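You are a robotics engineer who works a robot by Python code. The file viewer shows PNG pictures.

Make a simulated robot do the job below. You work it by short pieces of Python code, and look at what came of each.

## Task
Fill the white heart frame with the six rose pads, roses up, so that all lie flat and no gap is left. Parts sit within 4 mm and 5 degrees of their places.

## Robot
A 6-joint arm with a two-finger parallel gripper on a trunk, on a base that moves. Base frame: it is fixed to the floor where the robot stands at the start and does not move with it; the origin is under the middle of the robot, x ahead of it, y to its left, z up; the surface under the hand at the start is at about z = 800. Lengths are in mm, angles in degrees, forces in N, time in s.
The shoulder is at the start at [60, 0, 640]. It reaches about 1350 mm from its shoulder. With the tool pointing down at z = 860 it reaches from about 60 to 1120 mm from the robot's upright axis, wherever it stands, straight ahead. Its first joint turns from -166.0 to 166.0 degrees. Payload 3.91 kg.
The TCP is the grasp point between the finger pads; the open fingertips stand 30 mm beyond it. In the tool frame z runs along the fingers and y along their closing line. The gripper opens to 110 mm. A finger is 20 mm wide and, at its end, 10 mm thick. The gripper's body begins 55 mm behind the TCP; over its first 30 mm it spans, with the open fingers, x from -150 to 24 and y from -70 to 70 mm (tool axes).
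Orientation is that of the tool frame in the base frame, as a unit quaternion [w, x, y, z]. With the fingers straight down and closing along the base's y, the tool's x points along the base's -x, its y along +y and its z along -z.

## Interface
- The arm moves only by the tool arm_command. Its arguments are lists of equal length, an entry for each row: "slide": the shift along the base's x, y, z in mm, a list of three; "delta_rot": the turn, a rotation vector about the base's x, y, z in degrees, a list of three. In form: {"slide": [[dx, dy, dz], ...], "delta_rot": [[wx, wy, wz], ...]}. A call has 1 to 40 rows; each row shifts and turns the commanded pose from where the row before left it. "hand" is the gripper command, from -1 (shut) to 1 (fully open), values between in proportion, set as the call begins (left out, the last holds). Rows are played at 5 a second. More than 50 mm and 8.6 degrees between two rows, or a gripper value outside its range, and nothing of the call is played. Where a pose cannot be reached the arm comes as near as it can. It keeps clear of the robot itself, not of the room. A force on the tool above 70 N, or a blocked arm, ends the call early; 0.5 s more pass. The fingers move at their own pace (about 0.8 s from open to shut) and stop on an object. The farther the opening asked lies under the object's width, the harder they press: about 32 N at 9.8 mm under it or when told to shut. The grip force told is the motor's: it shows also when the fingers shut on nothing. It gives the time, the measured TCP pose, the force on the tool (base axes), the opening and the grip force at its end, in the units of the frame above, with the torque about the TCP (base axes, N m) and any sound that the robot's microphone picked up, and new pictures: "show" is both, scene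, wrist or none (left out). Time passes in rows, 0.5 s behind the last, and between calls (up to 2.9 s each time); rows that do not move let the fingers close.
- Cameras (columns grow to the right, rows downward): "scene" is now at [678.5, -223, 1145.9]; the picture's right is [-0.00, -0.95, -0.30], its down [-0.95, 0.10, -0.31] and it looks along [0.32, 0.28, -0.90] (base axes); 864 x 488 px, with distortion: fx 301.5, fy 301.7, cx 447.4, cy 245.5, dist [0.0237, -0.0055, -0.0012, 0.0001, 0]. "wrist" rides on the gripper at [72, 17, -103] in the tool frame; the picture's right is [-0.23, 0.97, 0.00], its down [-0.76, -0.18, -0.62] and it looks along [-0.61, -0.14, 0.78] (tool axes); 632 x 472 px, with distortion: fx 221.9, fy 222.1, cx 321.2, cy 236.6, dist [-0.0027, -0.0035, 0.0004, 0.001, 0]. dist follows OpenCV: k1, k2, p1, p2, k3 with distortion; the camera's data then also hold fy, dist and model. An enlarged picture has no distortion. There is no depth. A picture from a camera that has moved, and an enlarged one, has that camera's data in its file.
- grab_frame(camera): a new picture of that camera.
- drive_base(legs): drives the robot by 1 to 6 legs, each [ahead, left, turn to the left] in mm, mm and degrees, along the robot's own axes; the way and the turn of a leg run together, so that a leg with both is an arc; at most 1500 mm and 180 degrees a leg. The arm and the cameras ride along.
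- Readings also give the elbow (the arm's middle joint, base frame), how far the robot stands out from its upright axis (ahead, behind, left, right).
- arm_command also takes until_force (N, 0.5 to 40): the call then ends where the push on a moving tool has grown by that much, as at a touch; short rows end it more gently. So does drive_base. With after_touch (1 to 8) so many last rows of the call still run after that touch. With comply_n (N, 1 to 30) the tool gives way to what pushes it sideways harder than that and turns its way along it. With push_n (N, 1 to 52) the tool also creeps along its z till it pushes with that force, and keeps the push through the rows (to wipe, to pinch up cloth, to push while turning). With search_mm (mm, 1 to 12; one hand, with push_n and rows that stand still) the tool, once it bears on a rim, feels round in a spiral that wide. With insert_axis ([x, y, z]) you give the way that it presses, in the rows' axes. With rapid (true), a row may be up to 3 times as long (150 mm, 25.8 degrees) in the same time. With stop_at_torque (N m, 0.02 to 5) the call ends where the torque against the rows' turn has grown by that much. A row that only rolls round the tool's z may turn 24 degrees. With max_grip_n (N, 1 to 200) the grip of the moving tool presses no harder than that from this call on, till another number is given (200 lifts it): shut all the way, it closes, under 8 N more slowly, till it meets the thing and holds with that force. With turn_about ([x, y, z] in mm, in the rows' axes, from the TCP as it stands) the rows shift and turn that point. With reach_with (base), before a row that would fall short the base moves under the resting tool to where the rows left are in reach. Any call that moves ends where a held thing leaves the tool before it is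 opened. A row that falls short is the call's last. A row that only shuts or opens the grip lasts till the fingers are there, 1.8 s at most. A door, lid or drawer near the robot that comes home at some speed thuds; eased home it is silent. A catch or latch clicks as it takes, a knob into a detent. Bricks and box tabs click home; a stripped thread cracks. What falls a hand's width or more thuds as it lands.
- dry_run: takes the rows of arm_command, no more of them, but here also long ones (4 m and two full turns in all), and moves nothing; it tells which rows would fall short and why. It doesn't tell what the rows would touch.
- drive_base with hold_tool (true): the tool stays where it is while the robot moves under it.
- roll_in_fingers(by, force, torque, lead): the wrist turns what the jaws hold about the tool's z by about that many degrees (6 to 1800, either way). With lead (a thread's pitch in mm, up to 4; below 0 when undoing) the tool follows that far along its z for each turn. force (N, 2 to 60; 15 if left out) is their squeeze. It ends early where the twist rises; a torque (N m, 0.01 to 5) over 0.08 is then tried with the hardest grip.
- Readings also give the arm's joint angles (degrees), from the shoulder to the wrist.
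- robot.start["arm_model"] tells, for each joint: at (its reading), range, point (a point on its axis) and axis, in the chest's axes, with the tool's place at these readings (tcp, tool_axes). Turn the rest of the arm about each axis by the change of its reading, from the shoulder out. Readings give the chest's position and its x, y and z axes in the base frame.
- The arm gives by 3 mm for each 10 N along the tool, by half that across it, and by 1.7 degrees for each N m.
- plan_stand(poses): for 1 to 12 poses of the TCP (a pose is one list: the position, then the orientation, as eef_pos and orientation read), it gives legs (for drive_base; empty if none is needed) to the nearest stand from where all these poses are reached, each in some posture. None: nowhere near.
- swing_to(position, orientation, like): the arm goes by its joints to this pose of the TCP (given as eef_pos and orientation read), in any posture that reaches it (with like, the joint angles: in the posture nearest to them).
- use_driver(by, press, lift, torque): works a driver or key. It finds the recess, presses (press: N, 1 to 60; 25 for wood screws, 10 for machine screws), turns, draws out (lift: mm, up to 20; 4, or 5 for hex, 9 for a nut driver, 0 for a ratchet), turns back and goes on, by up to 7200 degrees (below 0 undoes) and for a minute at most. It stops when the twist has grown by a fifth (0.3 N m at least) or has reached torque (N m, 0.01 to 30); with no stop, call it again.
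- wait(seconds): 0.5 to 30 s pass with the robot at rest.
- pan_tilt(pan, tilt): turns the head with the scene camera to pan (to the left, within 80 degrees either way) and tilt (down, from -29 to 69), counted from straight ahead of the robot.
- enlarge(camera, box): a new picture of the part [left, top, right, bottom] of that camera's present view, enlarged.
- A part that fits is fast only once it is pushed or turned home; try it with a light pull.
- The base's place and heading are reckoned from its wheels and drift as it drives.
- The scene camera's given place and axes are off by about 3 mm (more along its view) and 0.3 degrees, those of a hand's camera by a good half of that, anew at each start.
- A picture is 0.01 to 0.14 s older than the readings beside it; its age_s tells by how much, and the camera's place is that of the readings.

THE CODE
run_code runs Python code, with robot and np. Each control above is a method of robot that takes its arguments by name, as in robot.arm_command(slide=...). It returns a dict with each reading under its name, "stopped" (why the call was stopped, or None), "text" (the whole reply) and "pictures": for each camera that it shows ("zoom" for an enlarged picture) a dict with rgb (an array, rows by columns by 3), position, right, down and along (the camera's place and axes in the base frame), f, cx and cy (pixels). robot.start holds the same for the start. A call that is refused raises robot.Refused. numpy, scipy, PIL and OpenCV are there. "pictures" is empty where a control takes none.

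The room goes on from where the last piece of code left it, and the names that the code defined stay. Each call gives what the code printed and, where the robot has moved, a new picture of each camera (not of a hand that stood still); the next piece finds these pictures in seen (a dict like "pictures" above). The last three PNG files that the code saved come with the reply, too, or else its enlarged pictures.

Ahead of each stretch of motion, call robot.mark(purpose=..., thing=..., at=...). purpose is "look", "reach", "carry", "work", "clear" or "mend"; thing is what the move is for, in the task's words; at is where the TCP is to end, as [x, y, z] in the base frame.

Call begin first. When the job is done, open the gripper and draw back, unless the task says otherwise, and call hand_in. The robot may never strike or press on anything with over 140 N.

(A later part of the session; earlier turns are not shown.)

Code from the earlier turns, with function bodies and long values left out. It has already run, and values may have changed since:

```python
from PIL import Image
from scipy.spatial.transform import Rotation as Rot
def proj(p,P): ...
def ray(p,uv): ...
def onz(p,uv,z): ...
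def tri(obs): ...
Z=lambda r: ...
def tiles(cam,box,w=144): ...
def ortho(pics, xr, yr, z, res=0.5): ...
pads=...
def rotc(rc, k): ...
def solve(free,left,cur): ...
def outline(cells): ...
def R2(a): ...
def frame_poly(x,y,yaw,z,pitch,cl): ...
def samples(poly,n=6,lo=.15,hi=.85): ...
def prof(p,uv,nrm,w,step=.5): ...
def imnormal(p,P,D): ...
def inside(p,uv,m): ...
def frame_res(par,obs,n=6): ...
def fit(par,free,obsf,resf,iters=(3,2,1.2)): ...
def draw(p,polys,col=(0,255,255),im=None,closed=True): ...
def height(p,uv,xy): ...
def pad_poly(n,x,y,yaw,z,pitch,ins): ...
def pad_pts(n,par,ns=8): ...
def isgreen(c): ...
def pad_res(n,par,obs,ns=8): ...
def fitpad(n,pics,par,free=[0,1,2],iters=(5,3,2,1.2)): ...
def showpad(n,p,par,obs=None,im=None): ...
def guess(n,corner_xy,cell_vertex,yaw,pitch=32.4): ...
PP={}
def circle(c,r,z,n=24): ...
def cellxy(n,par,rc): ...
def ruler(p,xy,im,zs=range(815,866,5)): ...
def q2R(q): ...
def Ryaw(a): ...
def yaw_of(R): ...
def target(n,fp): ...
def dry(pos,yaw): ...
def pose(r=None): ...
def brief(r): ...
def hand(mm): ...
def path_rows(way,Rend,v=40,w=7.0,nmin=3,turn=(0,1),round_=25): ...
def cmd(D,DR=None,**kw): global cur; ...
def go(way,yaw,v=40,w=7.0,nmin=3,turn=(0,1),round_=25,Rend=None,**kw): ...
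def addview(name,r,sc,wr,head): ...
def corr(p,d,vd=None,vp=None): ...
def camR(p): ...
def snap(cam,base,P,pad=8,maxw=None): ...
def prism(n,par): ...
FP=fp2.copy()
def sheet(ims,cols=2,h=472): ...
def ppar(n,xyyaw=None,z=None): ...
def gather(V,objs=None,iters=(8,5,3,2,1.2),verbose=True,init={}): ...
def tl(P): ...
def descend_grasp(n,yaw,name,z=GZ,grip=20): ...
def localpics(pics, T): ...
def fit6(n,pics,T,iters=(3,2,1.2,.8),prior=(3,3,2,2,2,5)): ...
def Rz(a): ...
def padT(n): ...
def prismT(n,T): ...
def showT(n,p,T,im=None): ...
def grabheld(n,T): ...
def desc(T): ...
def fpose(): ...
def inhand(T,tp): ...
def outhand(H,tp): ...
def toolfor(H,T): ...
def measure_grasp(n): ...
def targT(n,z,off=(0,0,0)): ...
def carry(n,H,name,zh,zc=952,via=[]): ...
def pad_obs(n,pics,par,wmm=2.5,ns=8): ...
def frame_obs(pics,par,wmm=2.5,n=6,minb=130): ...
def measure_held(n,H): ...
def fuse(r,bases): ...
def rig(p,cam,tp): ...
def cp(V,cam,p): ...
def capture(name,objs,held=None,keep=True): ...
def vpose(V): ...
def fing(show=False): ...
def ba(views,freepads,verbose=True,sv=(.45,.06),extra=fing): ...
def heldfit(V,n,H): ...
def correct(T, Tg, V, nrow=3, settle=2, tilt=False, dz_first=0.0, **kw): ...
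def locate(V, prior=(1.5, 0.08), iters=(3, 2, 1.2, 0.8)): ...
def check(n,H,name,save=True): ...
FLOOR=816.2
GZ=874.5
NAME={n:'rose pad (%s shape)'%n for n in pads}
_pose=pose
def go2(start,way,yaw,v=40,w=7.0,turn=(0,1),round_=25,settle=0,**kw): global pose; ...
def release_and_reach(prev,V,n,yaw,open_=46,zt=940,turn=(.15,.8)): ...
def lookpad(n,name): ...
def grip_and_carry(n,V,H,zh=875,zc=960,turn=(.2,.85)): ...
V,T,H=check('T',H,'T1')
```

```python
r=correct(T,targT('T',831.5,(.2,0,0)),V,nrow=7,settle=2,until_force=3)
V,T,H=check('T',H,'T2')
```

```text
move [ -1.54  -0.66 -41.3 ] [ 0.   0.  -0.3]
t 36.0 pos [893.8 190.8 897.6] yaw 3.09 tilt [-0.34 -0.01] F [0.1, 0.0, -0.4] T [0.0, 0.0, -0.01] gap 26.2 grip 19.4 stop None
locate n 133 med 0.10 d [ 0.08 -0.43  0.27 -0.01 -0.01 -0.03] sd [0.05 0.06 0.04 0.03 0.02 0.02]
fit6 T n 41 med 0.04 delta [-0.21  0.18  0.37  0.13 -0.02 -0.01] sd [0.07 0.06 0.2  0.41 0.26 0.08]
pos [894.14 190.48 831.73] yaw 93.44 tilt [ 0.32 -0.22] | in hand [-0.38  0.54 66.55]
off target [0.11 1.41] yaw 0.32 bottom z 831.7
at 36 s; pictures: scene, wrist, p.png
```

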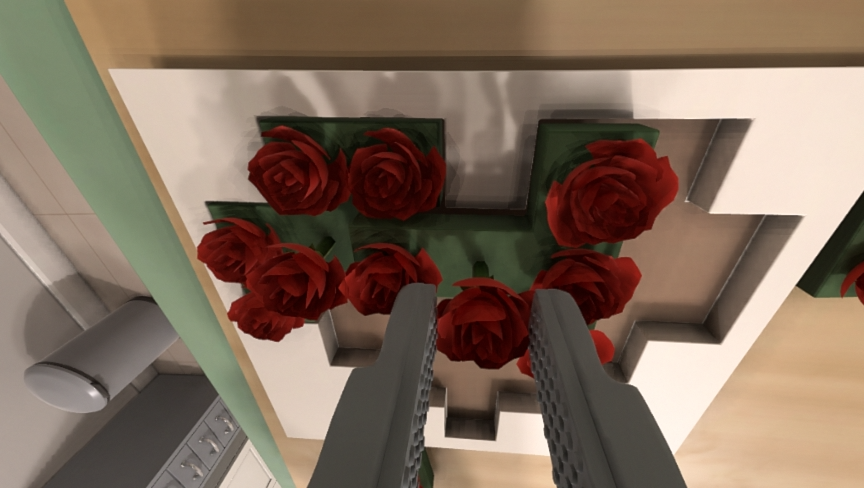

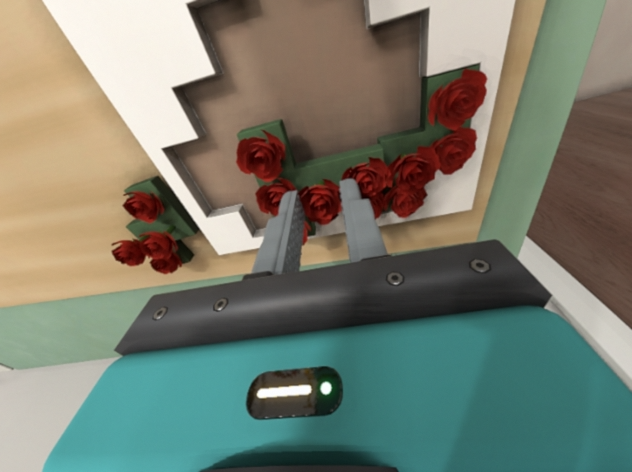

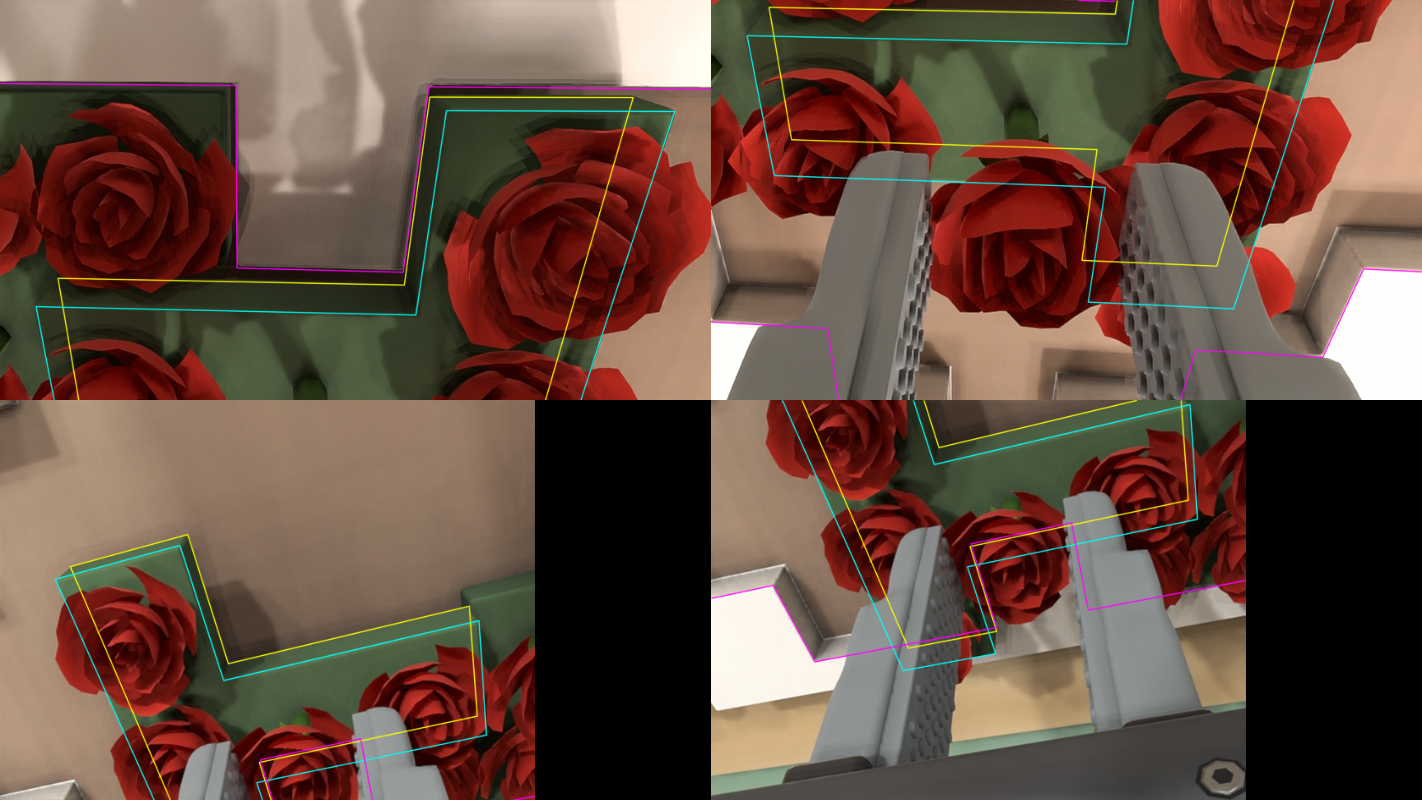

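```python
def offs(n,T,off=(0,0,0)):
    Tg=targT(n,815,off); return T[0][:2]-Tg[0][:2], Rot.from_matrix(T[1]@Tg[1].T).as_rotvec(degrees=True)[2]
def seat(n,V,T,H,off=(0,0,0)):
    r=correct(T,targT(n,FLOOR-2.5,off),V,nrow=5,settle=0,until_force=3)
    return check(n,H,n+'seat')
r=correct(T,targT('T',830,(.2,.1,0)),V,nrow=2,settle=1)
V,T,H=check('T',H,'T3')
d,a=offs('T',T)
if abs(d).max()<.8 and abs(a)<.5: V,T,H=seat('T',V,T,H,(.2,.1,0))
```

```text
move [ 0.09 -1.31 -1.73] [ 0.    0.   -0.32]
t 36.8 pos [894.9 187.8 895.7] yaw 2.63 tilt [-0.23  0.11] F [-0.4, 0.3, 0.2] T [0.01, -0.01, 0.01] gap 26.2 grip 19.4 stop None
locate n 138 med 0.08 d [-0.48  0.08  0.12 -0.01 -0.03 -0.05] sd [0.05 0.06 0.04 0.03 0.02 0.02]
fit6 T n 36 med 0.04 delta [ 0.19 -0.16 -0.52  0.42 -0.71 -0.01] sd [0.05 0.08 0.11 0.39 0.33 0.08]
pos [894.47 188.2  828.91] yaw 92.94 tilt [ 0.7  -0.86] | in hand [-0.56  0.37 67.07]
off target [ 0.43 -0.87] yaw -0.19 bottom z 828.9
at 37 s; pictures: scene, wrist, p.png
```

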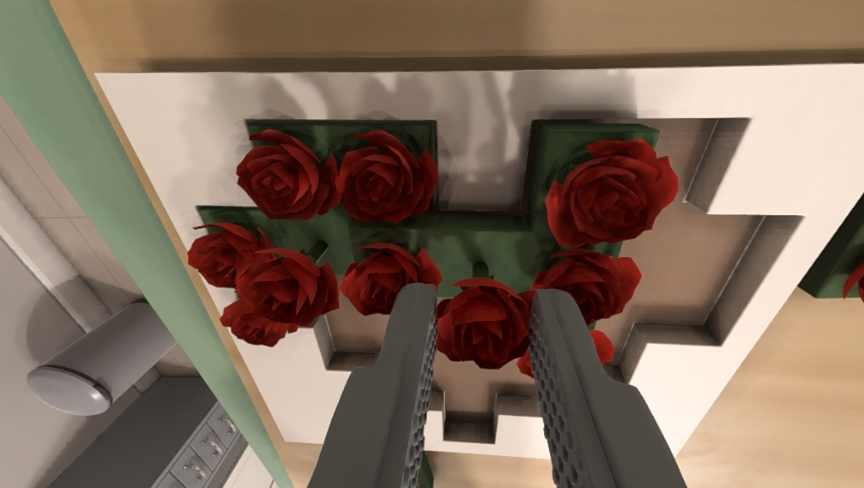

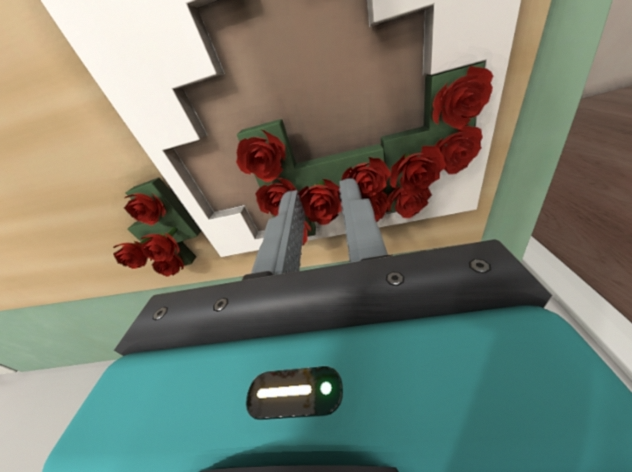

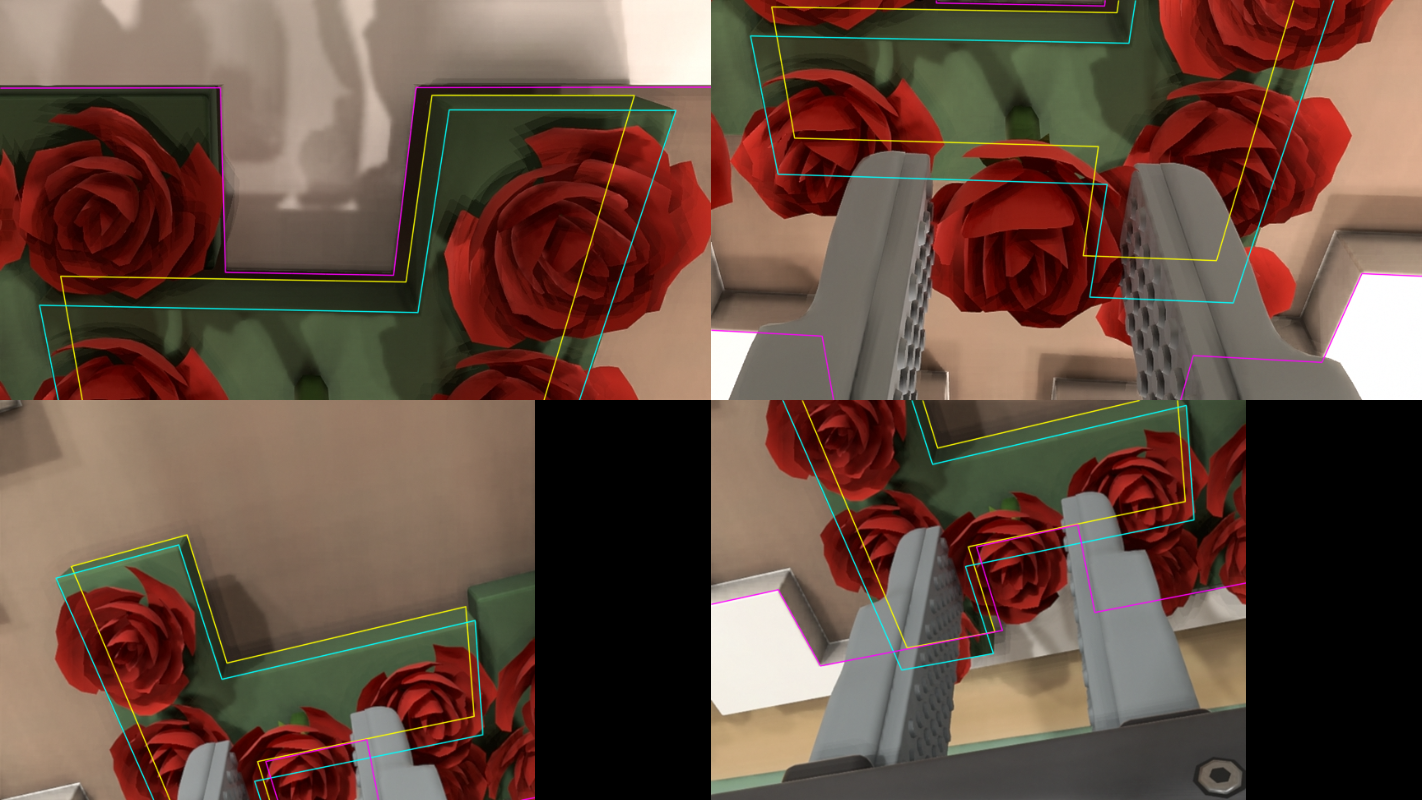

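```python
r=cmd([[-.1,0,-2.5],[-.1,.5,-4],[0,.5,-4],[0,0,-3],[0,0,-1.5]],[[0,0,0],[0,0,.1],[0,0,.05],[0,0,0],[0,0,0]],until_force=3)
V,T,H=check('T',H,'T4')
```

```text
t 38.1 pos [894.7 189.1 882.6] yaw 2.63 tilt [-0.23  0.11] F [0.9, 0.5, 2.7] T [0.02, -0.02, -0.02] gap 26.2 grip 19.0 stop None
locate n 134 med 0.10 d [-0.36 -0.43 -0.14  0.06 -0.07 -0.02] sd [0.05 0.06 0.05 0.03 0.02 0.02]
fit6 T n 43 med 0.03 delta [ 0.3  -1.2   0.3  -0.27 -3.12 -0.12] sd [0.04 0.07 0.11 0.33 0.37 0.09]
pos [894.54 188.18 816.13] yaw 92.83 tilt [ 0.49 -4.05] | in hand [-0.8  -0.84 66.77]
off target [ 0.51 -0.89] yaw -0.30 bottom z 816.1
at 38 s; pictures: scene, wrist, p.png
```

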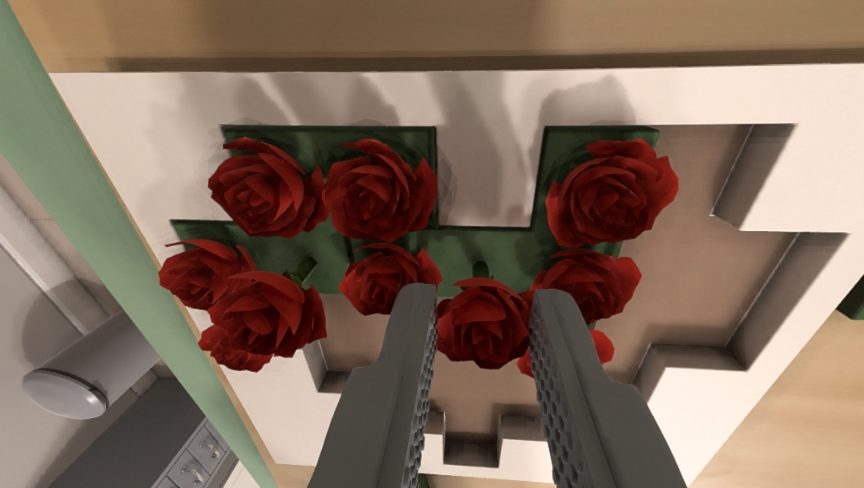

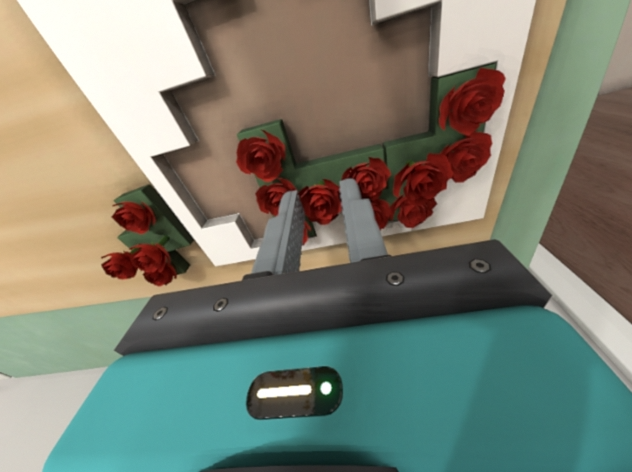

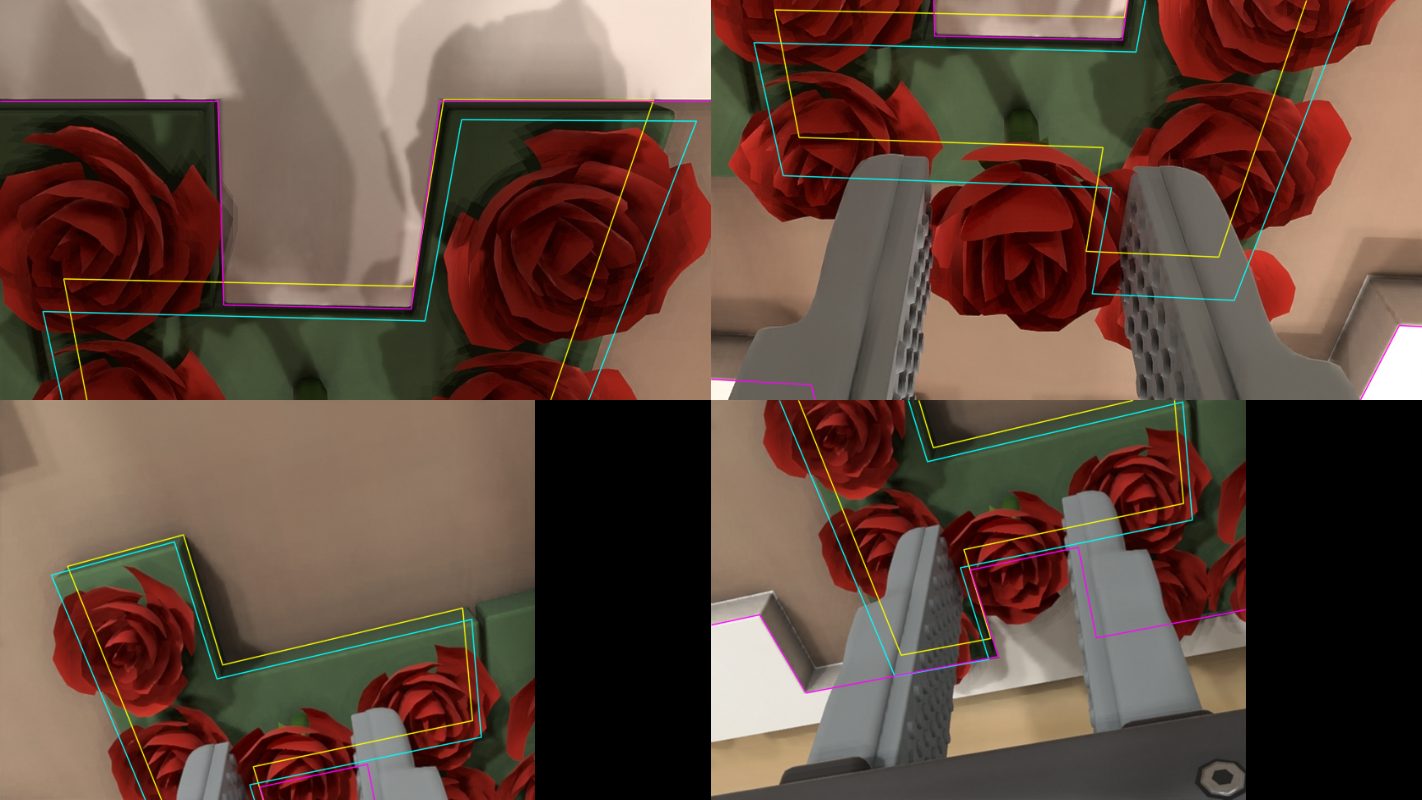

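```python
def check(n,H,name,refit=True,save=True):
    V=capture(name,['F'],held=(n,H),keep=False); locate(V)
    if refit: T,H,pics=heldfit(V,n,H)
    else: T=outhand(H,vpose(V)); pics=[cp(V,c,p) for c,p in V['held']]
    d,a=offs(n,T); print('off target',d,'yaw %.2f'%a,'bottom z %.1f'%T[0][2])
    if save: Image.fromarray(sheet([draw(p,[frame_poly(*FP)],(255,0,255),showT(n,p,T)) for p in pics],2,400)).save('p.png')
    return V,T,H
def release_up(prev,V,open_=46,zt=925):
    tp=vpose(V); p=tp[0]; dz=zt-p[2]
    robot.mark(purpose='clear',thing=NAME[prev],at=[float(p[0]),float(p[1]),float(zt)])
    cmd([[0,0,0],[0,0,dz*.2],[0,0,dz*.45],[0,0,dz*.35]],hand=hand(open_))
    return (p+[0,0,dz],tp[1])
def reach(tp,n,yaw,open_,zt=940,turn=(0,.75)):
    xy=PP[n][:2]
    robot.mark(purpose='reach',thing=NAME[n],at=[float(xy[0]),float(xy[1]),GZ])
    return go2(tp,[[xy[0],xy[1],zt],[xy[0],xy[1],GZ]],yaw,v=38,turn=turn,round_=20,settle=1,hand=hand(open_))
tp=release_up('T',V)
r=reach(tp,'S',PP['S'][2],76)
V,T,H=lookpad('S','preS')
```

```text
t 39.7 pos [893.4 189.  923.7] yaw 2.64 tilt [-0.46 -0.01] F [0.0, 0.5, 0.3] T [-0.02, 0.03, 0.03] gap 45.6 grip 0.1 stop None
t 45.1 pos [ 677.5 -214.5  873.4] yaw 8.72 tilt [0.22 0.13] F [-0.1, 1.3, -0.1] T [-0.02, 0.01, 0.0] gap 75.7 grip 0.1 stop None
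fit6 S n 39 med 0.03 delta [ 0.36  0.14  0.26 -0.16 -0.02 -0.04] sd [0.05 0.04 0.12 0.25 0.21 0.08]
pos [ 676.71 -213.65  808.56] yaw 8.74 tilt [-0.16 -0.02] | in hand [ 0.27  0.47 64.97] rel yaw -0.06
at 45 s; pictures: scene, wrist, p.png
```

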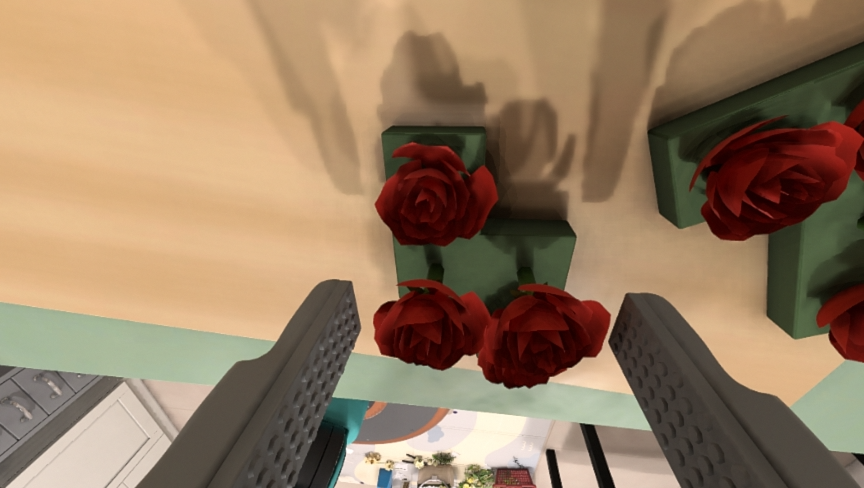

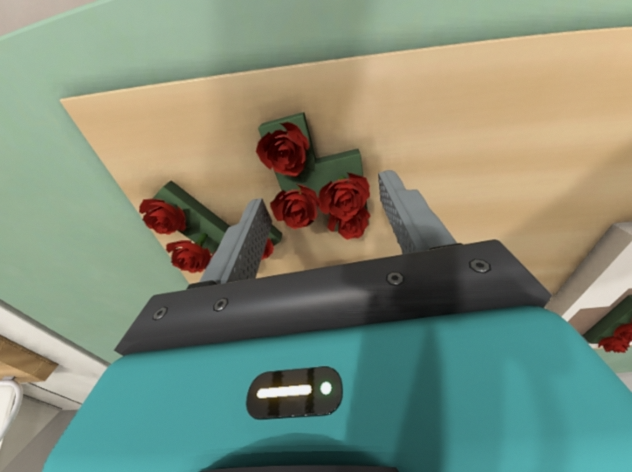

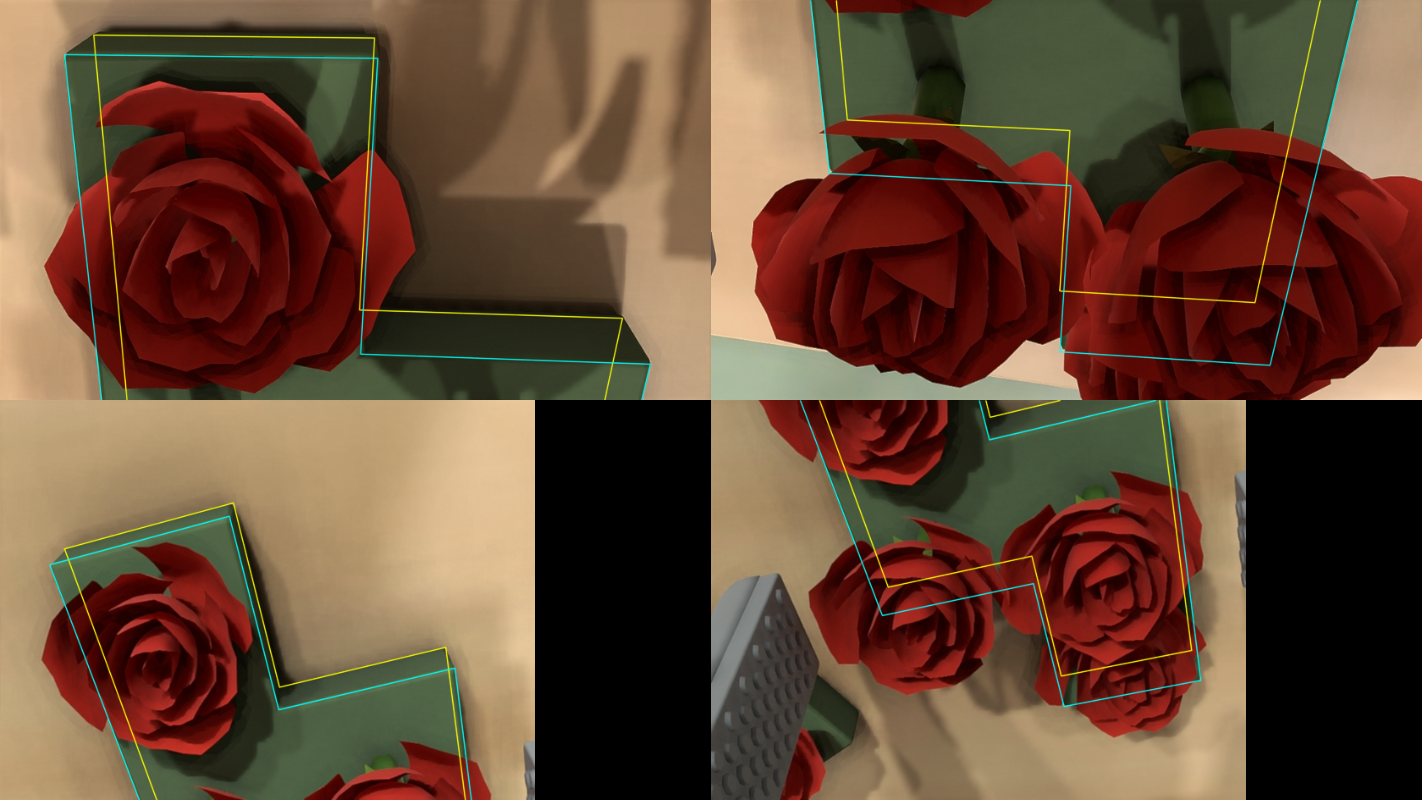

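```python
def grip_and_carry(n,V,H,zh=875,zc=960,turn=(.2,.85),gap=(20,31),up=0.):
    tp=vpose(V); r=cmd([[0,0,up],[0,0,0]] if up else [[0,0,0]],hand=-1,max_grip_n=20)
    if not (gap[0]<r['finger_gap']<gap[1] and r['grasp_force']>12): print('unexpected gap'); return r,H
    H=(np.array([H[0][0],0,H[0][2]+up]),H[1]); tp=(tp[0]+[0,0,up],tp[1])
    tt=toolfor(H,targT(n,zh)); p=tp[0]; yaw=yaw_of(tt[1]); q=targT(n,zh)[0]-Ryaw(yaw)@H[0]
    robot.mark(purpose='carry',thing=NAME[n],at=[float(q[0]),float(q[1]),float(q[2]-zh+FLOOR)])
    return go2(tp,[[p[0],p[1],zc],[q[0],q[1],zc],q],yaw,v=38,turn=turn,round_=16,settle=2),H
r,H=grip_and_carry('S',V,H,zh=857,gap=(52,63),up=1.2)
if pose()[0][2]>900: V,T,H=check('S',H,'S1')
```

```text
t 46.1 pos [ 675.8 -213.5  873.9] yaw 8.60 tilt [-0.1  -0.24] F [-0.4, -1.0, 1.2] T [-0.03, -0.06, 0.05] gap 58.7 grip 17.8 stop None
t 51.4 pos [898.6 111.1 921.7] yaw 3.21 tilt [-0.57 -0.13] F [-0.2, 0.4, -0.7] T [0.01, -0.01, -0.02] gap 58.7 grip 18.9 stop None
locate n 87 med 0.08 d [-0.09 -0.09 -0.02  0.07  0.05 -0.02] sd [0.08 0.08 0.1  0.03 0.04 0.02]
fit6 S n 30 med 0.03 delta [ 0.35 -0.16 -0.19  0.33 -0.1   0.12] sd [0.09 0.06 0.14 0.52 0.76 0.13]
pos [898.12 110.39 856.24] yaw 3.35 tilt [-0.52 -0.29] | in hand [-0.07 -0.18 66.36]
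off target [-0.27  1.25] yaw 0.23 bottom z 856.2
at 51 s; pictures: scene, wrist, p.png
```

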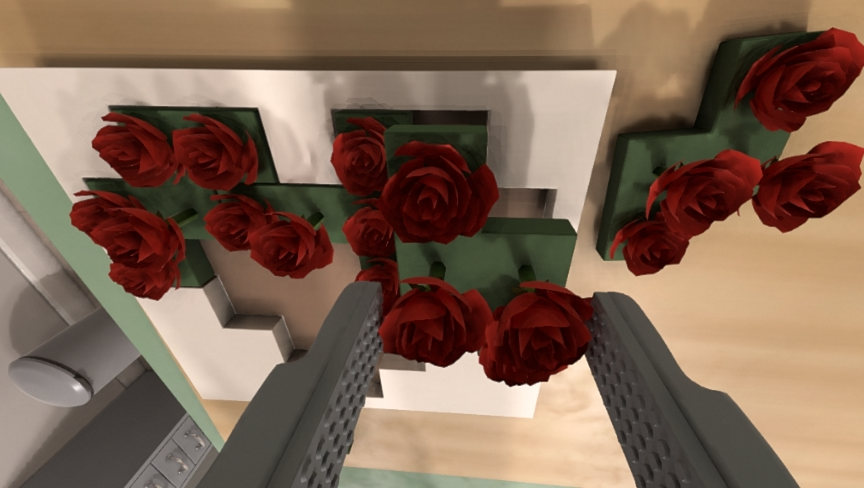

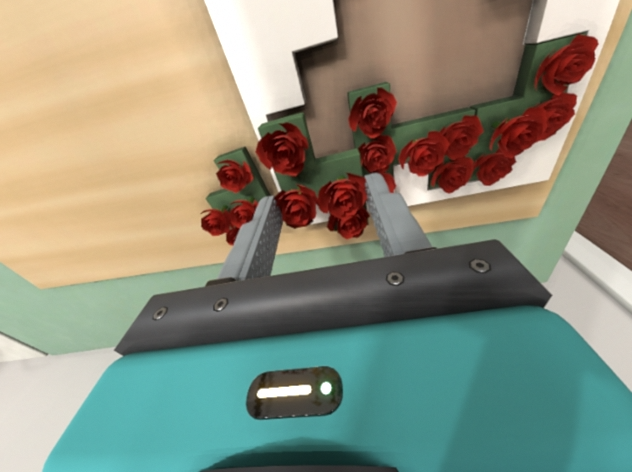

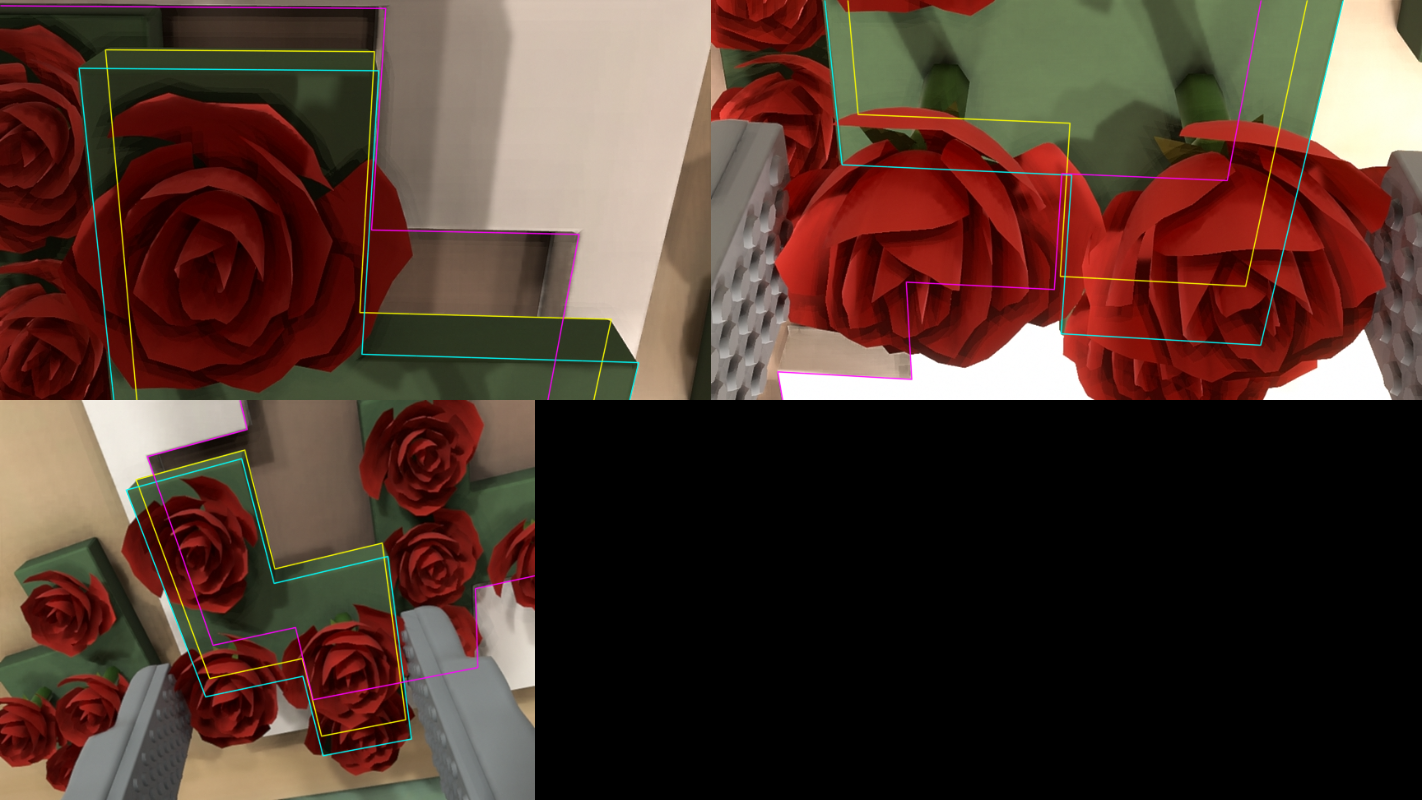

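```python
def seat(n,V,T,H,off=(0,0,0),lat=1.0):
    Tg=targT(n,FLOOR-2.5,off); Tg[0][:2]=T[0][:2]+(Tg[0][:2]-T[0][:2])*lat
    r=correct(T,Tg,V,nrow=5,settle=0,until_force=3)
    return check(n,H,n+'seat',refit=False)
r=correct(T,targT('S',831,(0,0,0)),V,nrow=5,settle=2,until_force=3)
V,T,H=check('S',H,'S2',refit=False)
d,a=offs('S',T)
if abs(d).max()<.7 and abs(a)<.5 and not r['stopped']: V,T,H=seat('S',V,T,H,lat=.6)
```

```text
move [  0.27  -1.25 -25.24] [ 0.    0.   -0.23]
t 53.2 pos [898.7 109.4 898. ] yaw 3.21 tilt [-0.57 -0.13] F [0.4, -0.5, -0.2] T [-0.01, 0.01, 0.02] gap 58.7 grip 18.9 stop None
locate n 80 med 0.05 d [ 0.32 -0.23 -0.52  0.03  0.07  0.01] sd [0.07 0.07 0.08 0.02 0.04 0.03]
off target [ 0.19 -0.92] yaw 0.22 bottom z 830.8
at 53 s; pictures: scene, wrist, p.png
```

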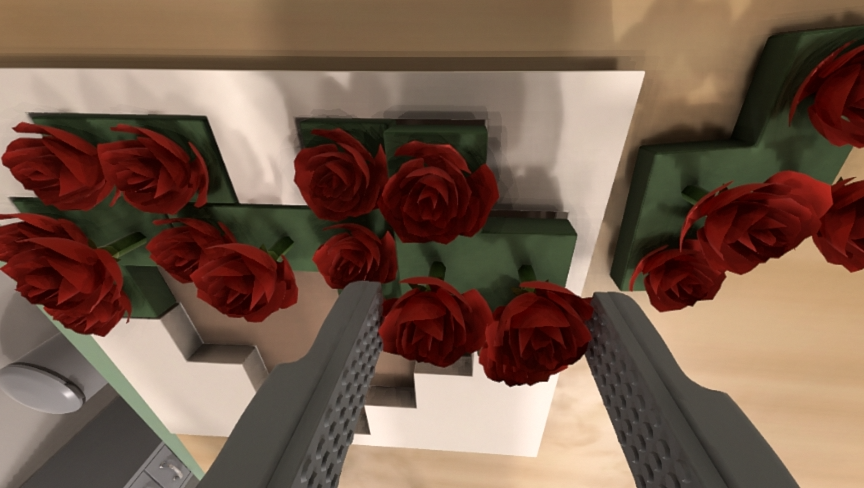

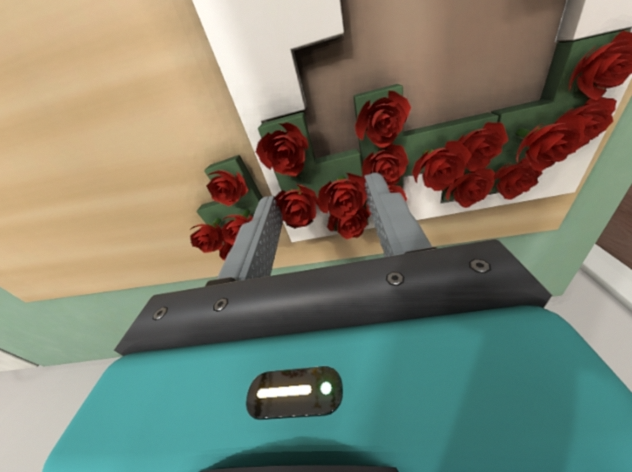

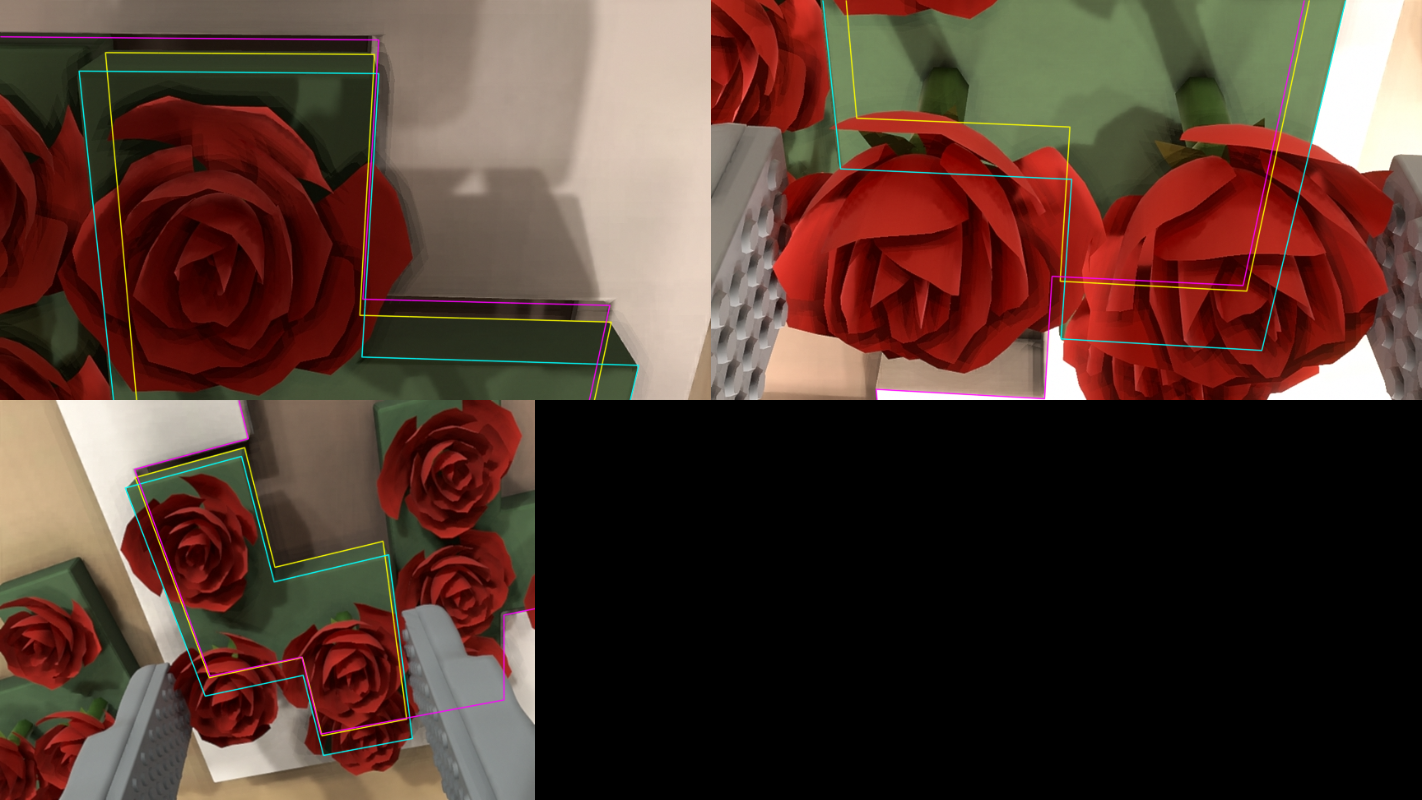

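```python
def seat2(n,V,T,H,off=(0,0,0),gain=.8):
    d,a=offs(n,T,off); dz=FLOOR-2.5-T[0][2]; c=-d*gain
    rows=[[c[0],c[1],-1.0],[0,0,-2.0],[0,0,(dz+3)*.35],[0,0,(dz+3)*.4],[0,0,(dz+3)*.25]]
    r=cmd(rows,[[0,0,-a*gain]]+[[0,0,0]]*4,until_force=3)
    return check(n,H,n+'seat',refit=False)
V,T,H=seat2('S',V,T,H)
```

```text
t 55.1 pos [898.  109.1 881.5] yaw 2.64 tilt [0. 0.] F [0.4, -0.3, 1.0] T [0.01, -0.03, 0.05] gap 58.7 grip 19.3 stop stopped in row 5: the force on the tool changed by as much as was asked; the commanded pose now lies on the row's line, as far along as the tool got
locate n 93 med 0.05 d [-0.01  0.11  0.09  0.04  0.03 -0.04] sd [0.07 0.05 0.06 0.02 0.03 0.02]
off target [-0.53 -0.43] yaw -0.30 bottom z 815.9
at 55 s; pictures: scene, wrist, p.png
```

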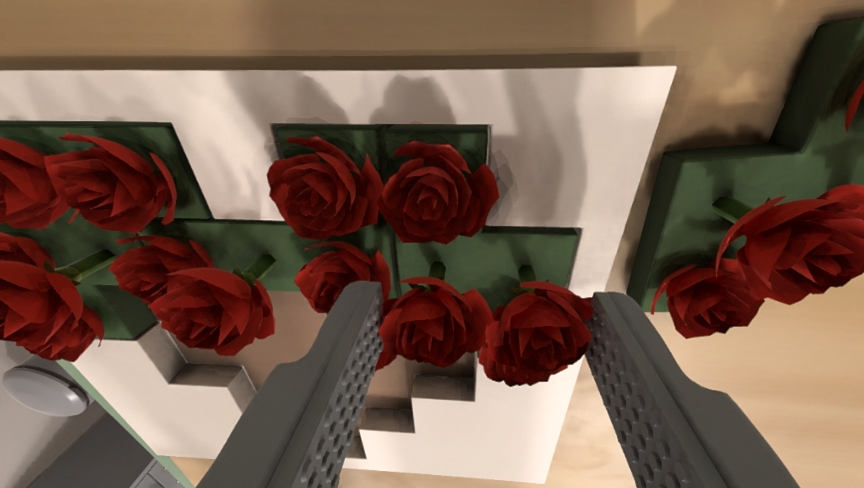

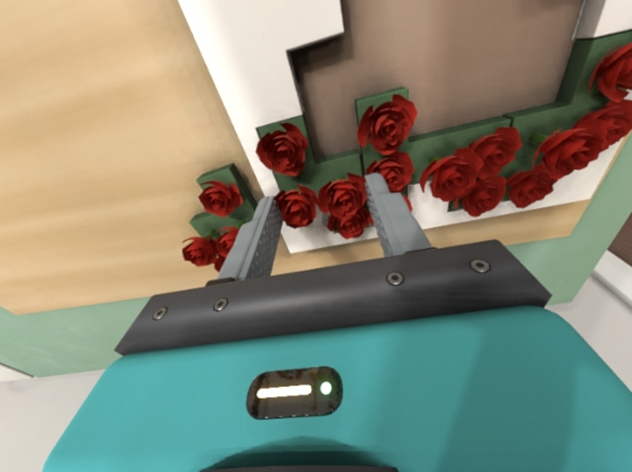

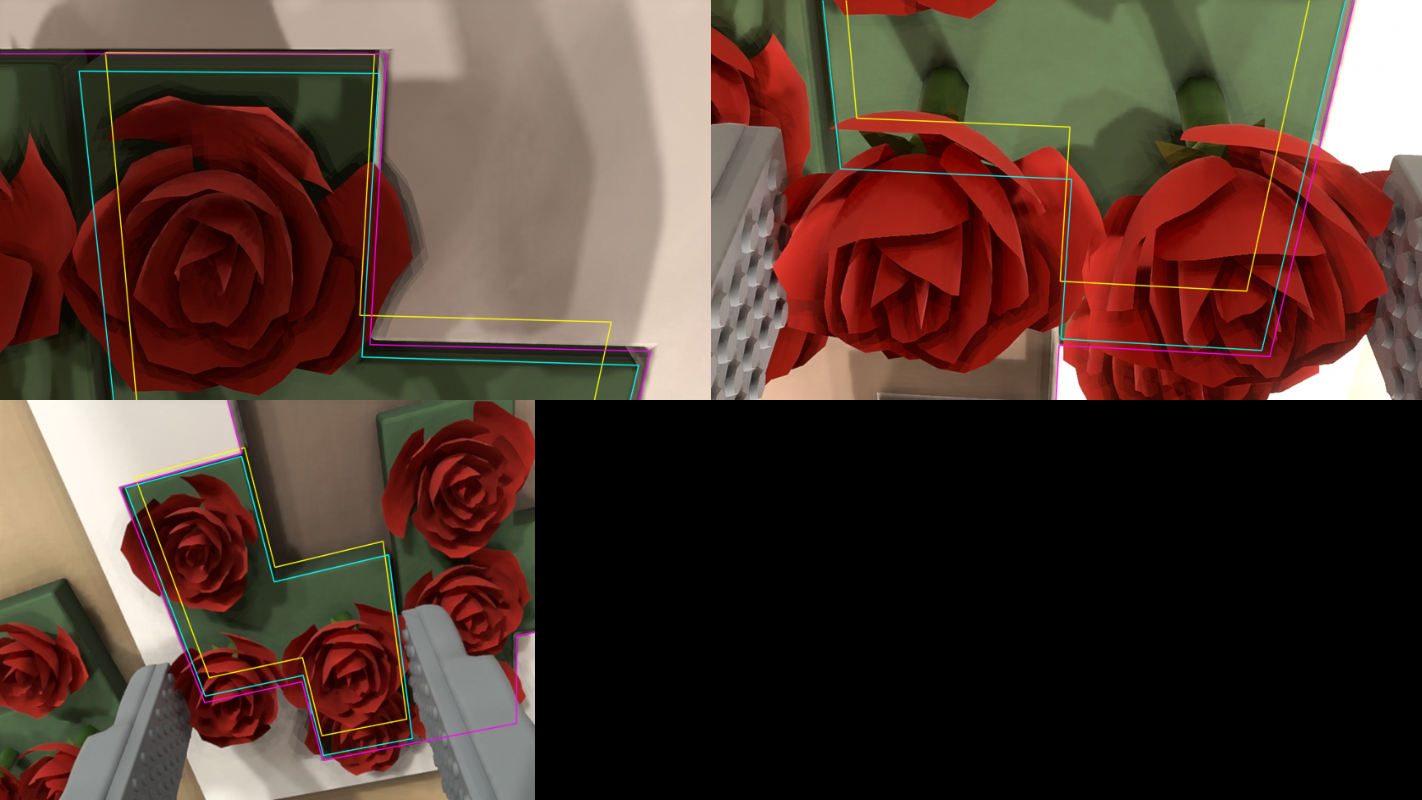

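```python
def release_and_reach(prev,V,n,yaw,open_=46,zt=940,turn=(.15,.8),round_=20,v=38):
    tp=vpose(V); p=tp[0]
    robot.mark(purpose='clear',thing=NAME[prev],at=[float(p[0]),float(p[1]),float(zt)])
    cmd([[0,0,0]],hand=hand(open_))
    xy=PP[n][:2]
    robot.mark(purpose='reach',thing=NAME[n],at=[float(xy[0]),float(xy[1]),GZ])
    return go2(tp,[[p[0],p[1],zt],[xy[0],xy[1],zt],[xy[0],xy[1],GZ]],yaw,v=v,turn=turn,round_=round_,settle=1)
GZ=875
r=release_and_reach('S',V,'Z',PP['Z'][2],open_=72,zt=926,round_=16,v=26)
V,T,H=lookpad('Z','preZ')
```

```text
t 55.8 pos [897.9 109.3 881.6] yaw 2.64 tilt [-0.12  0.11] F [0.5, 0.2, -0.5] T [0.03, -0.02, -0.01] gap 72.4 grip 0.0 stop None
t 58.5 pos [926.7  17.  876. ] yaw 7.68 tilt [-0.21 -0.36] F [-0.8, 0.0, 0.4] T [-0.03, 0.04, -0.01] gap 72.4 grip 0.0 stop None
fit6 Z n 36 med 0.04 delta [0.28 0.16 0.43 0.1  0.03 0.1 ] sd [0.06 0.05 0.14 0.23 0.27 0.08]
pos [927.5   16.91 808.74] yaw 7.75 tilt [0.1  0.03] | in hand [-0.5   0.58 67.43] rel yaw -0.03
at 58 s; pictures: scene, wrist, p.png
```

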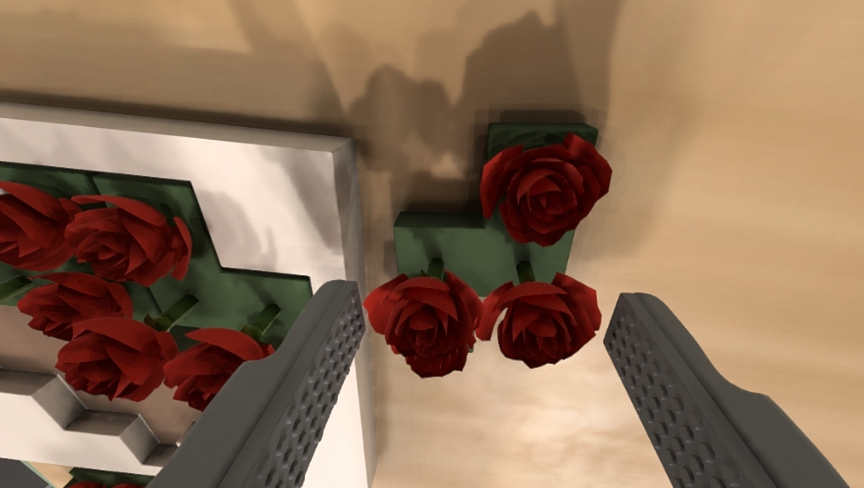

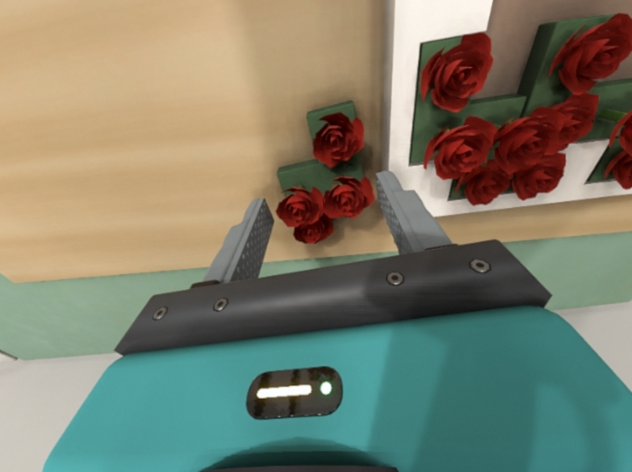

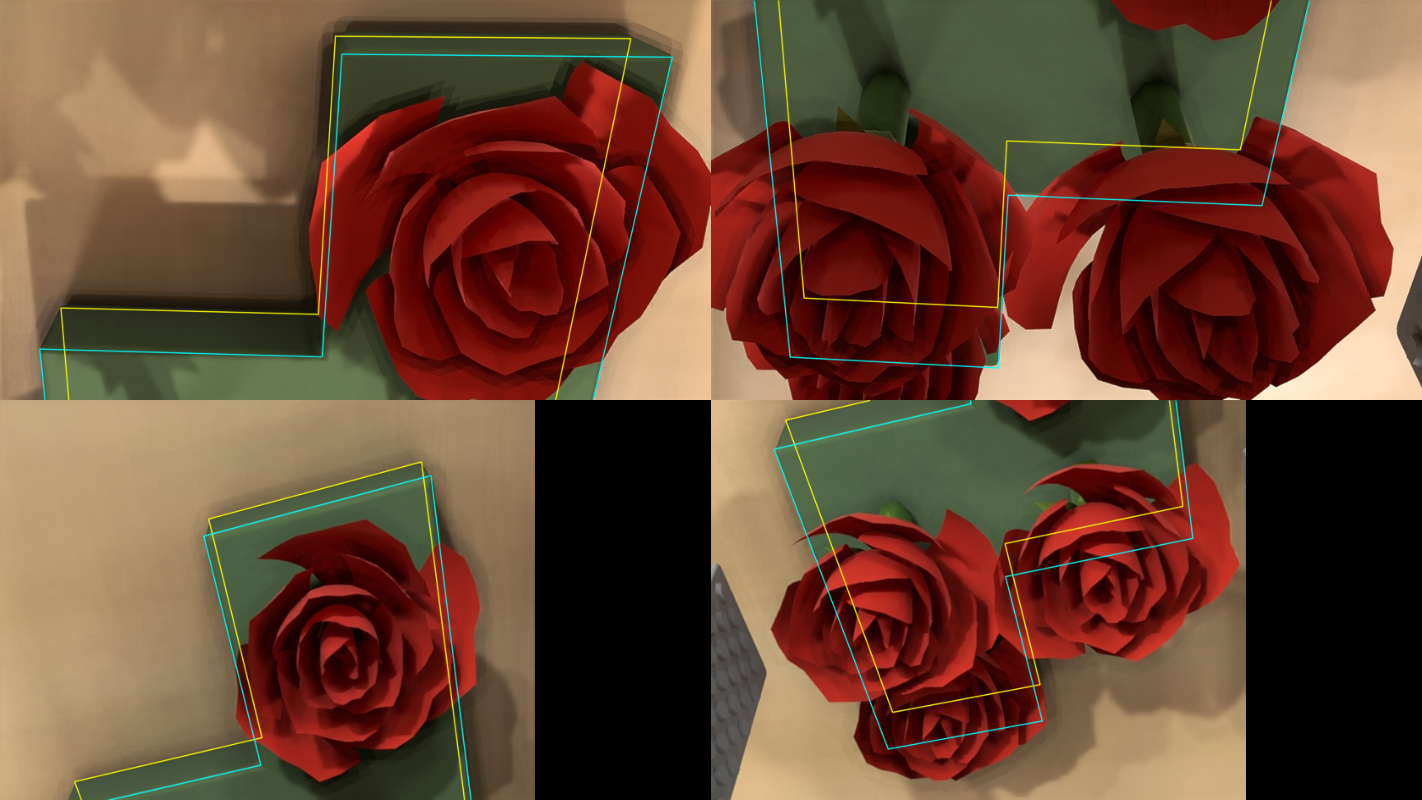

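```python
r,H=grip_and_carry('Z',V,H,zh=876,gap=(52,63))
if pose()[0][2]>900: V,T,H=check('Z',H,'Z1')
```

```text
t 59.2 pos [926.6  17.1 876.3] yaw 7.68 tilt [-0.33 -0.25] F [0.1, 0.1, 2.1] T [0.05, -0.08, 0.03] gap 58.6 grip 14.1 stop None
t 61.7 pos [832.6 137.7 941. ] yaw 3.32 tilt [-0.01  0.23] F [-0.7, 0.4, -0.2] T [-0.01, 0.03, -0.01] gap 58.4 grip 18.5 stop None
locate n 110 med 0.05 d [-0.02  0.03  0.03  0.02  0.    0.02] sd [0.12 0.12 0.1  0.05 0.05 0.02]
fit6 Z n 43 med 0.06 delta [ 0.15  0.45 -0.48 -0.04  0.97 -0.1 ] sd [0.09 0.06 0.1  0.42 0.68 0.11]
pos [833.14 138.63 873.97] yaw 3.25 tilt [0.4  1.58] | in hand [-0.67  0.43 67.91]
off target [0.44 1.01] yaw 0.12 bottom z 874.0
at 62 s; pictures: scene, wrist, p.png
```

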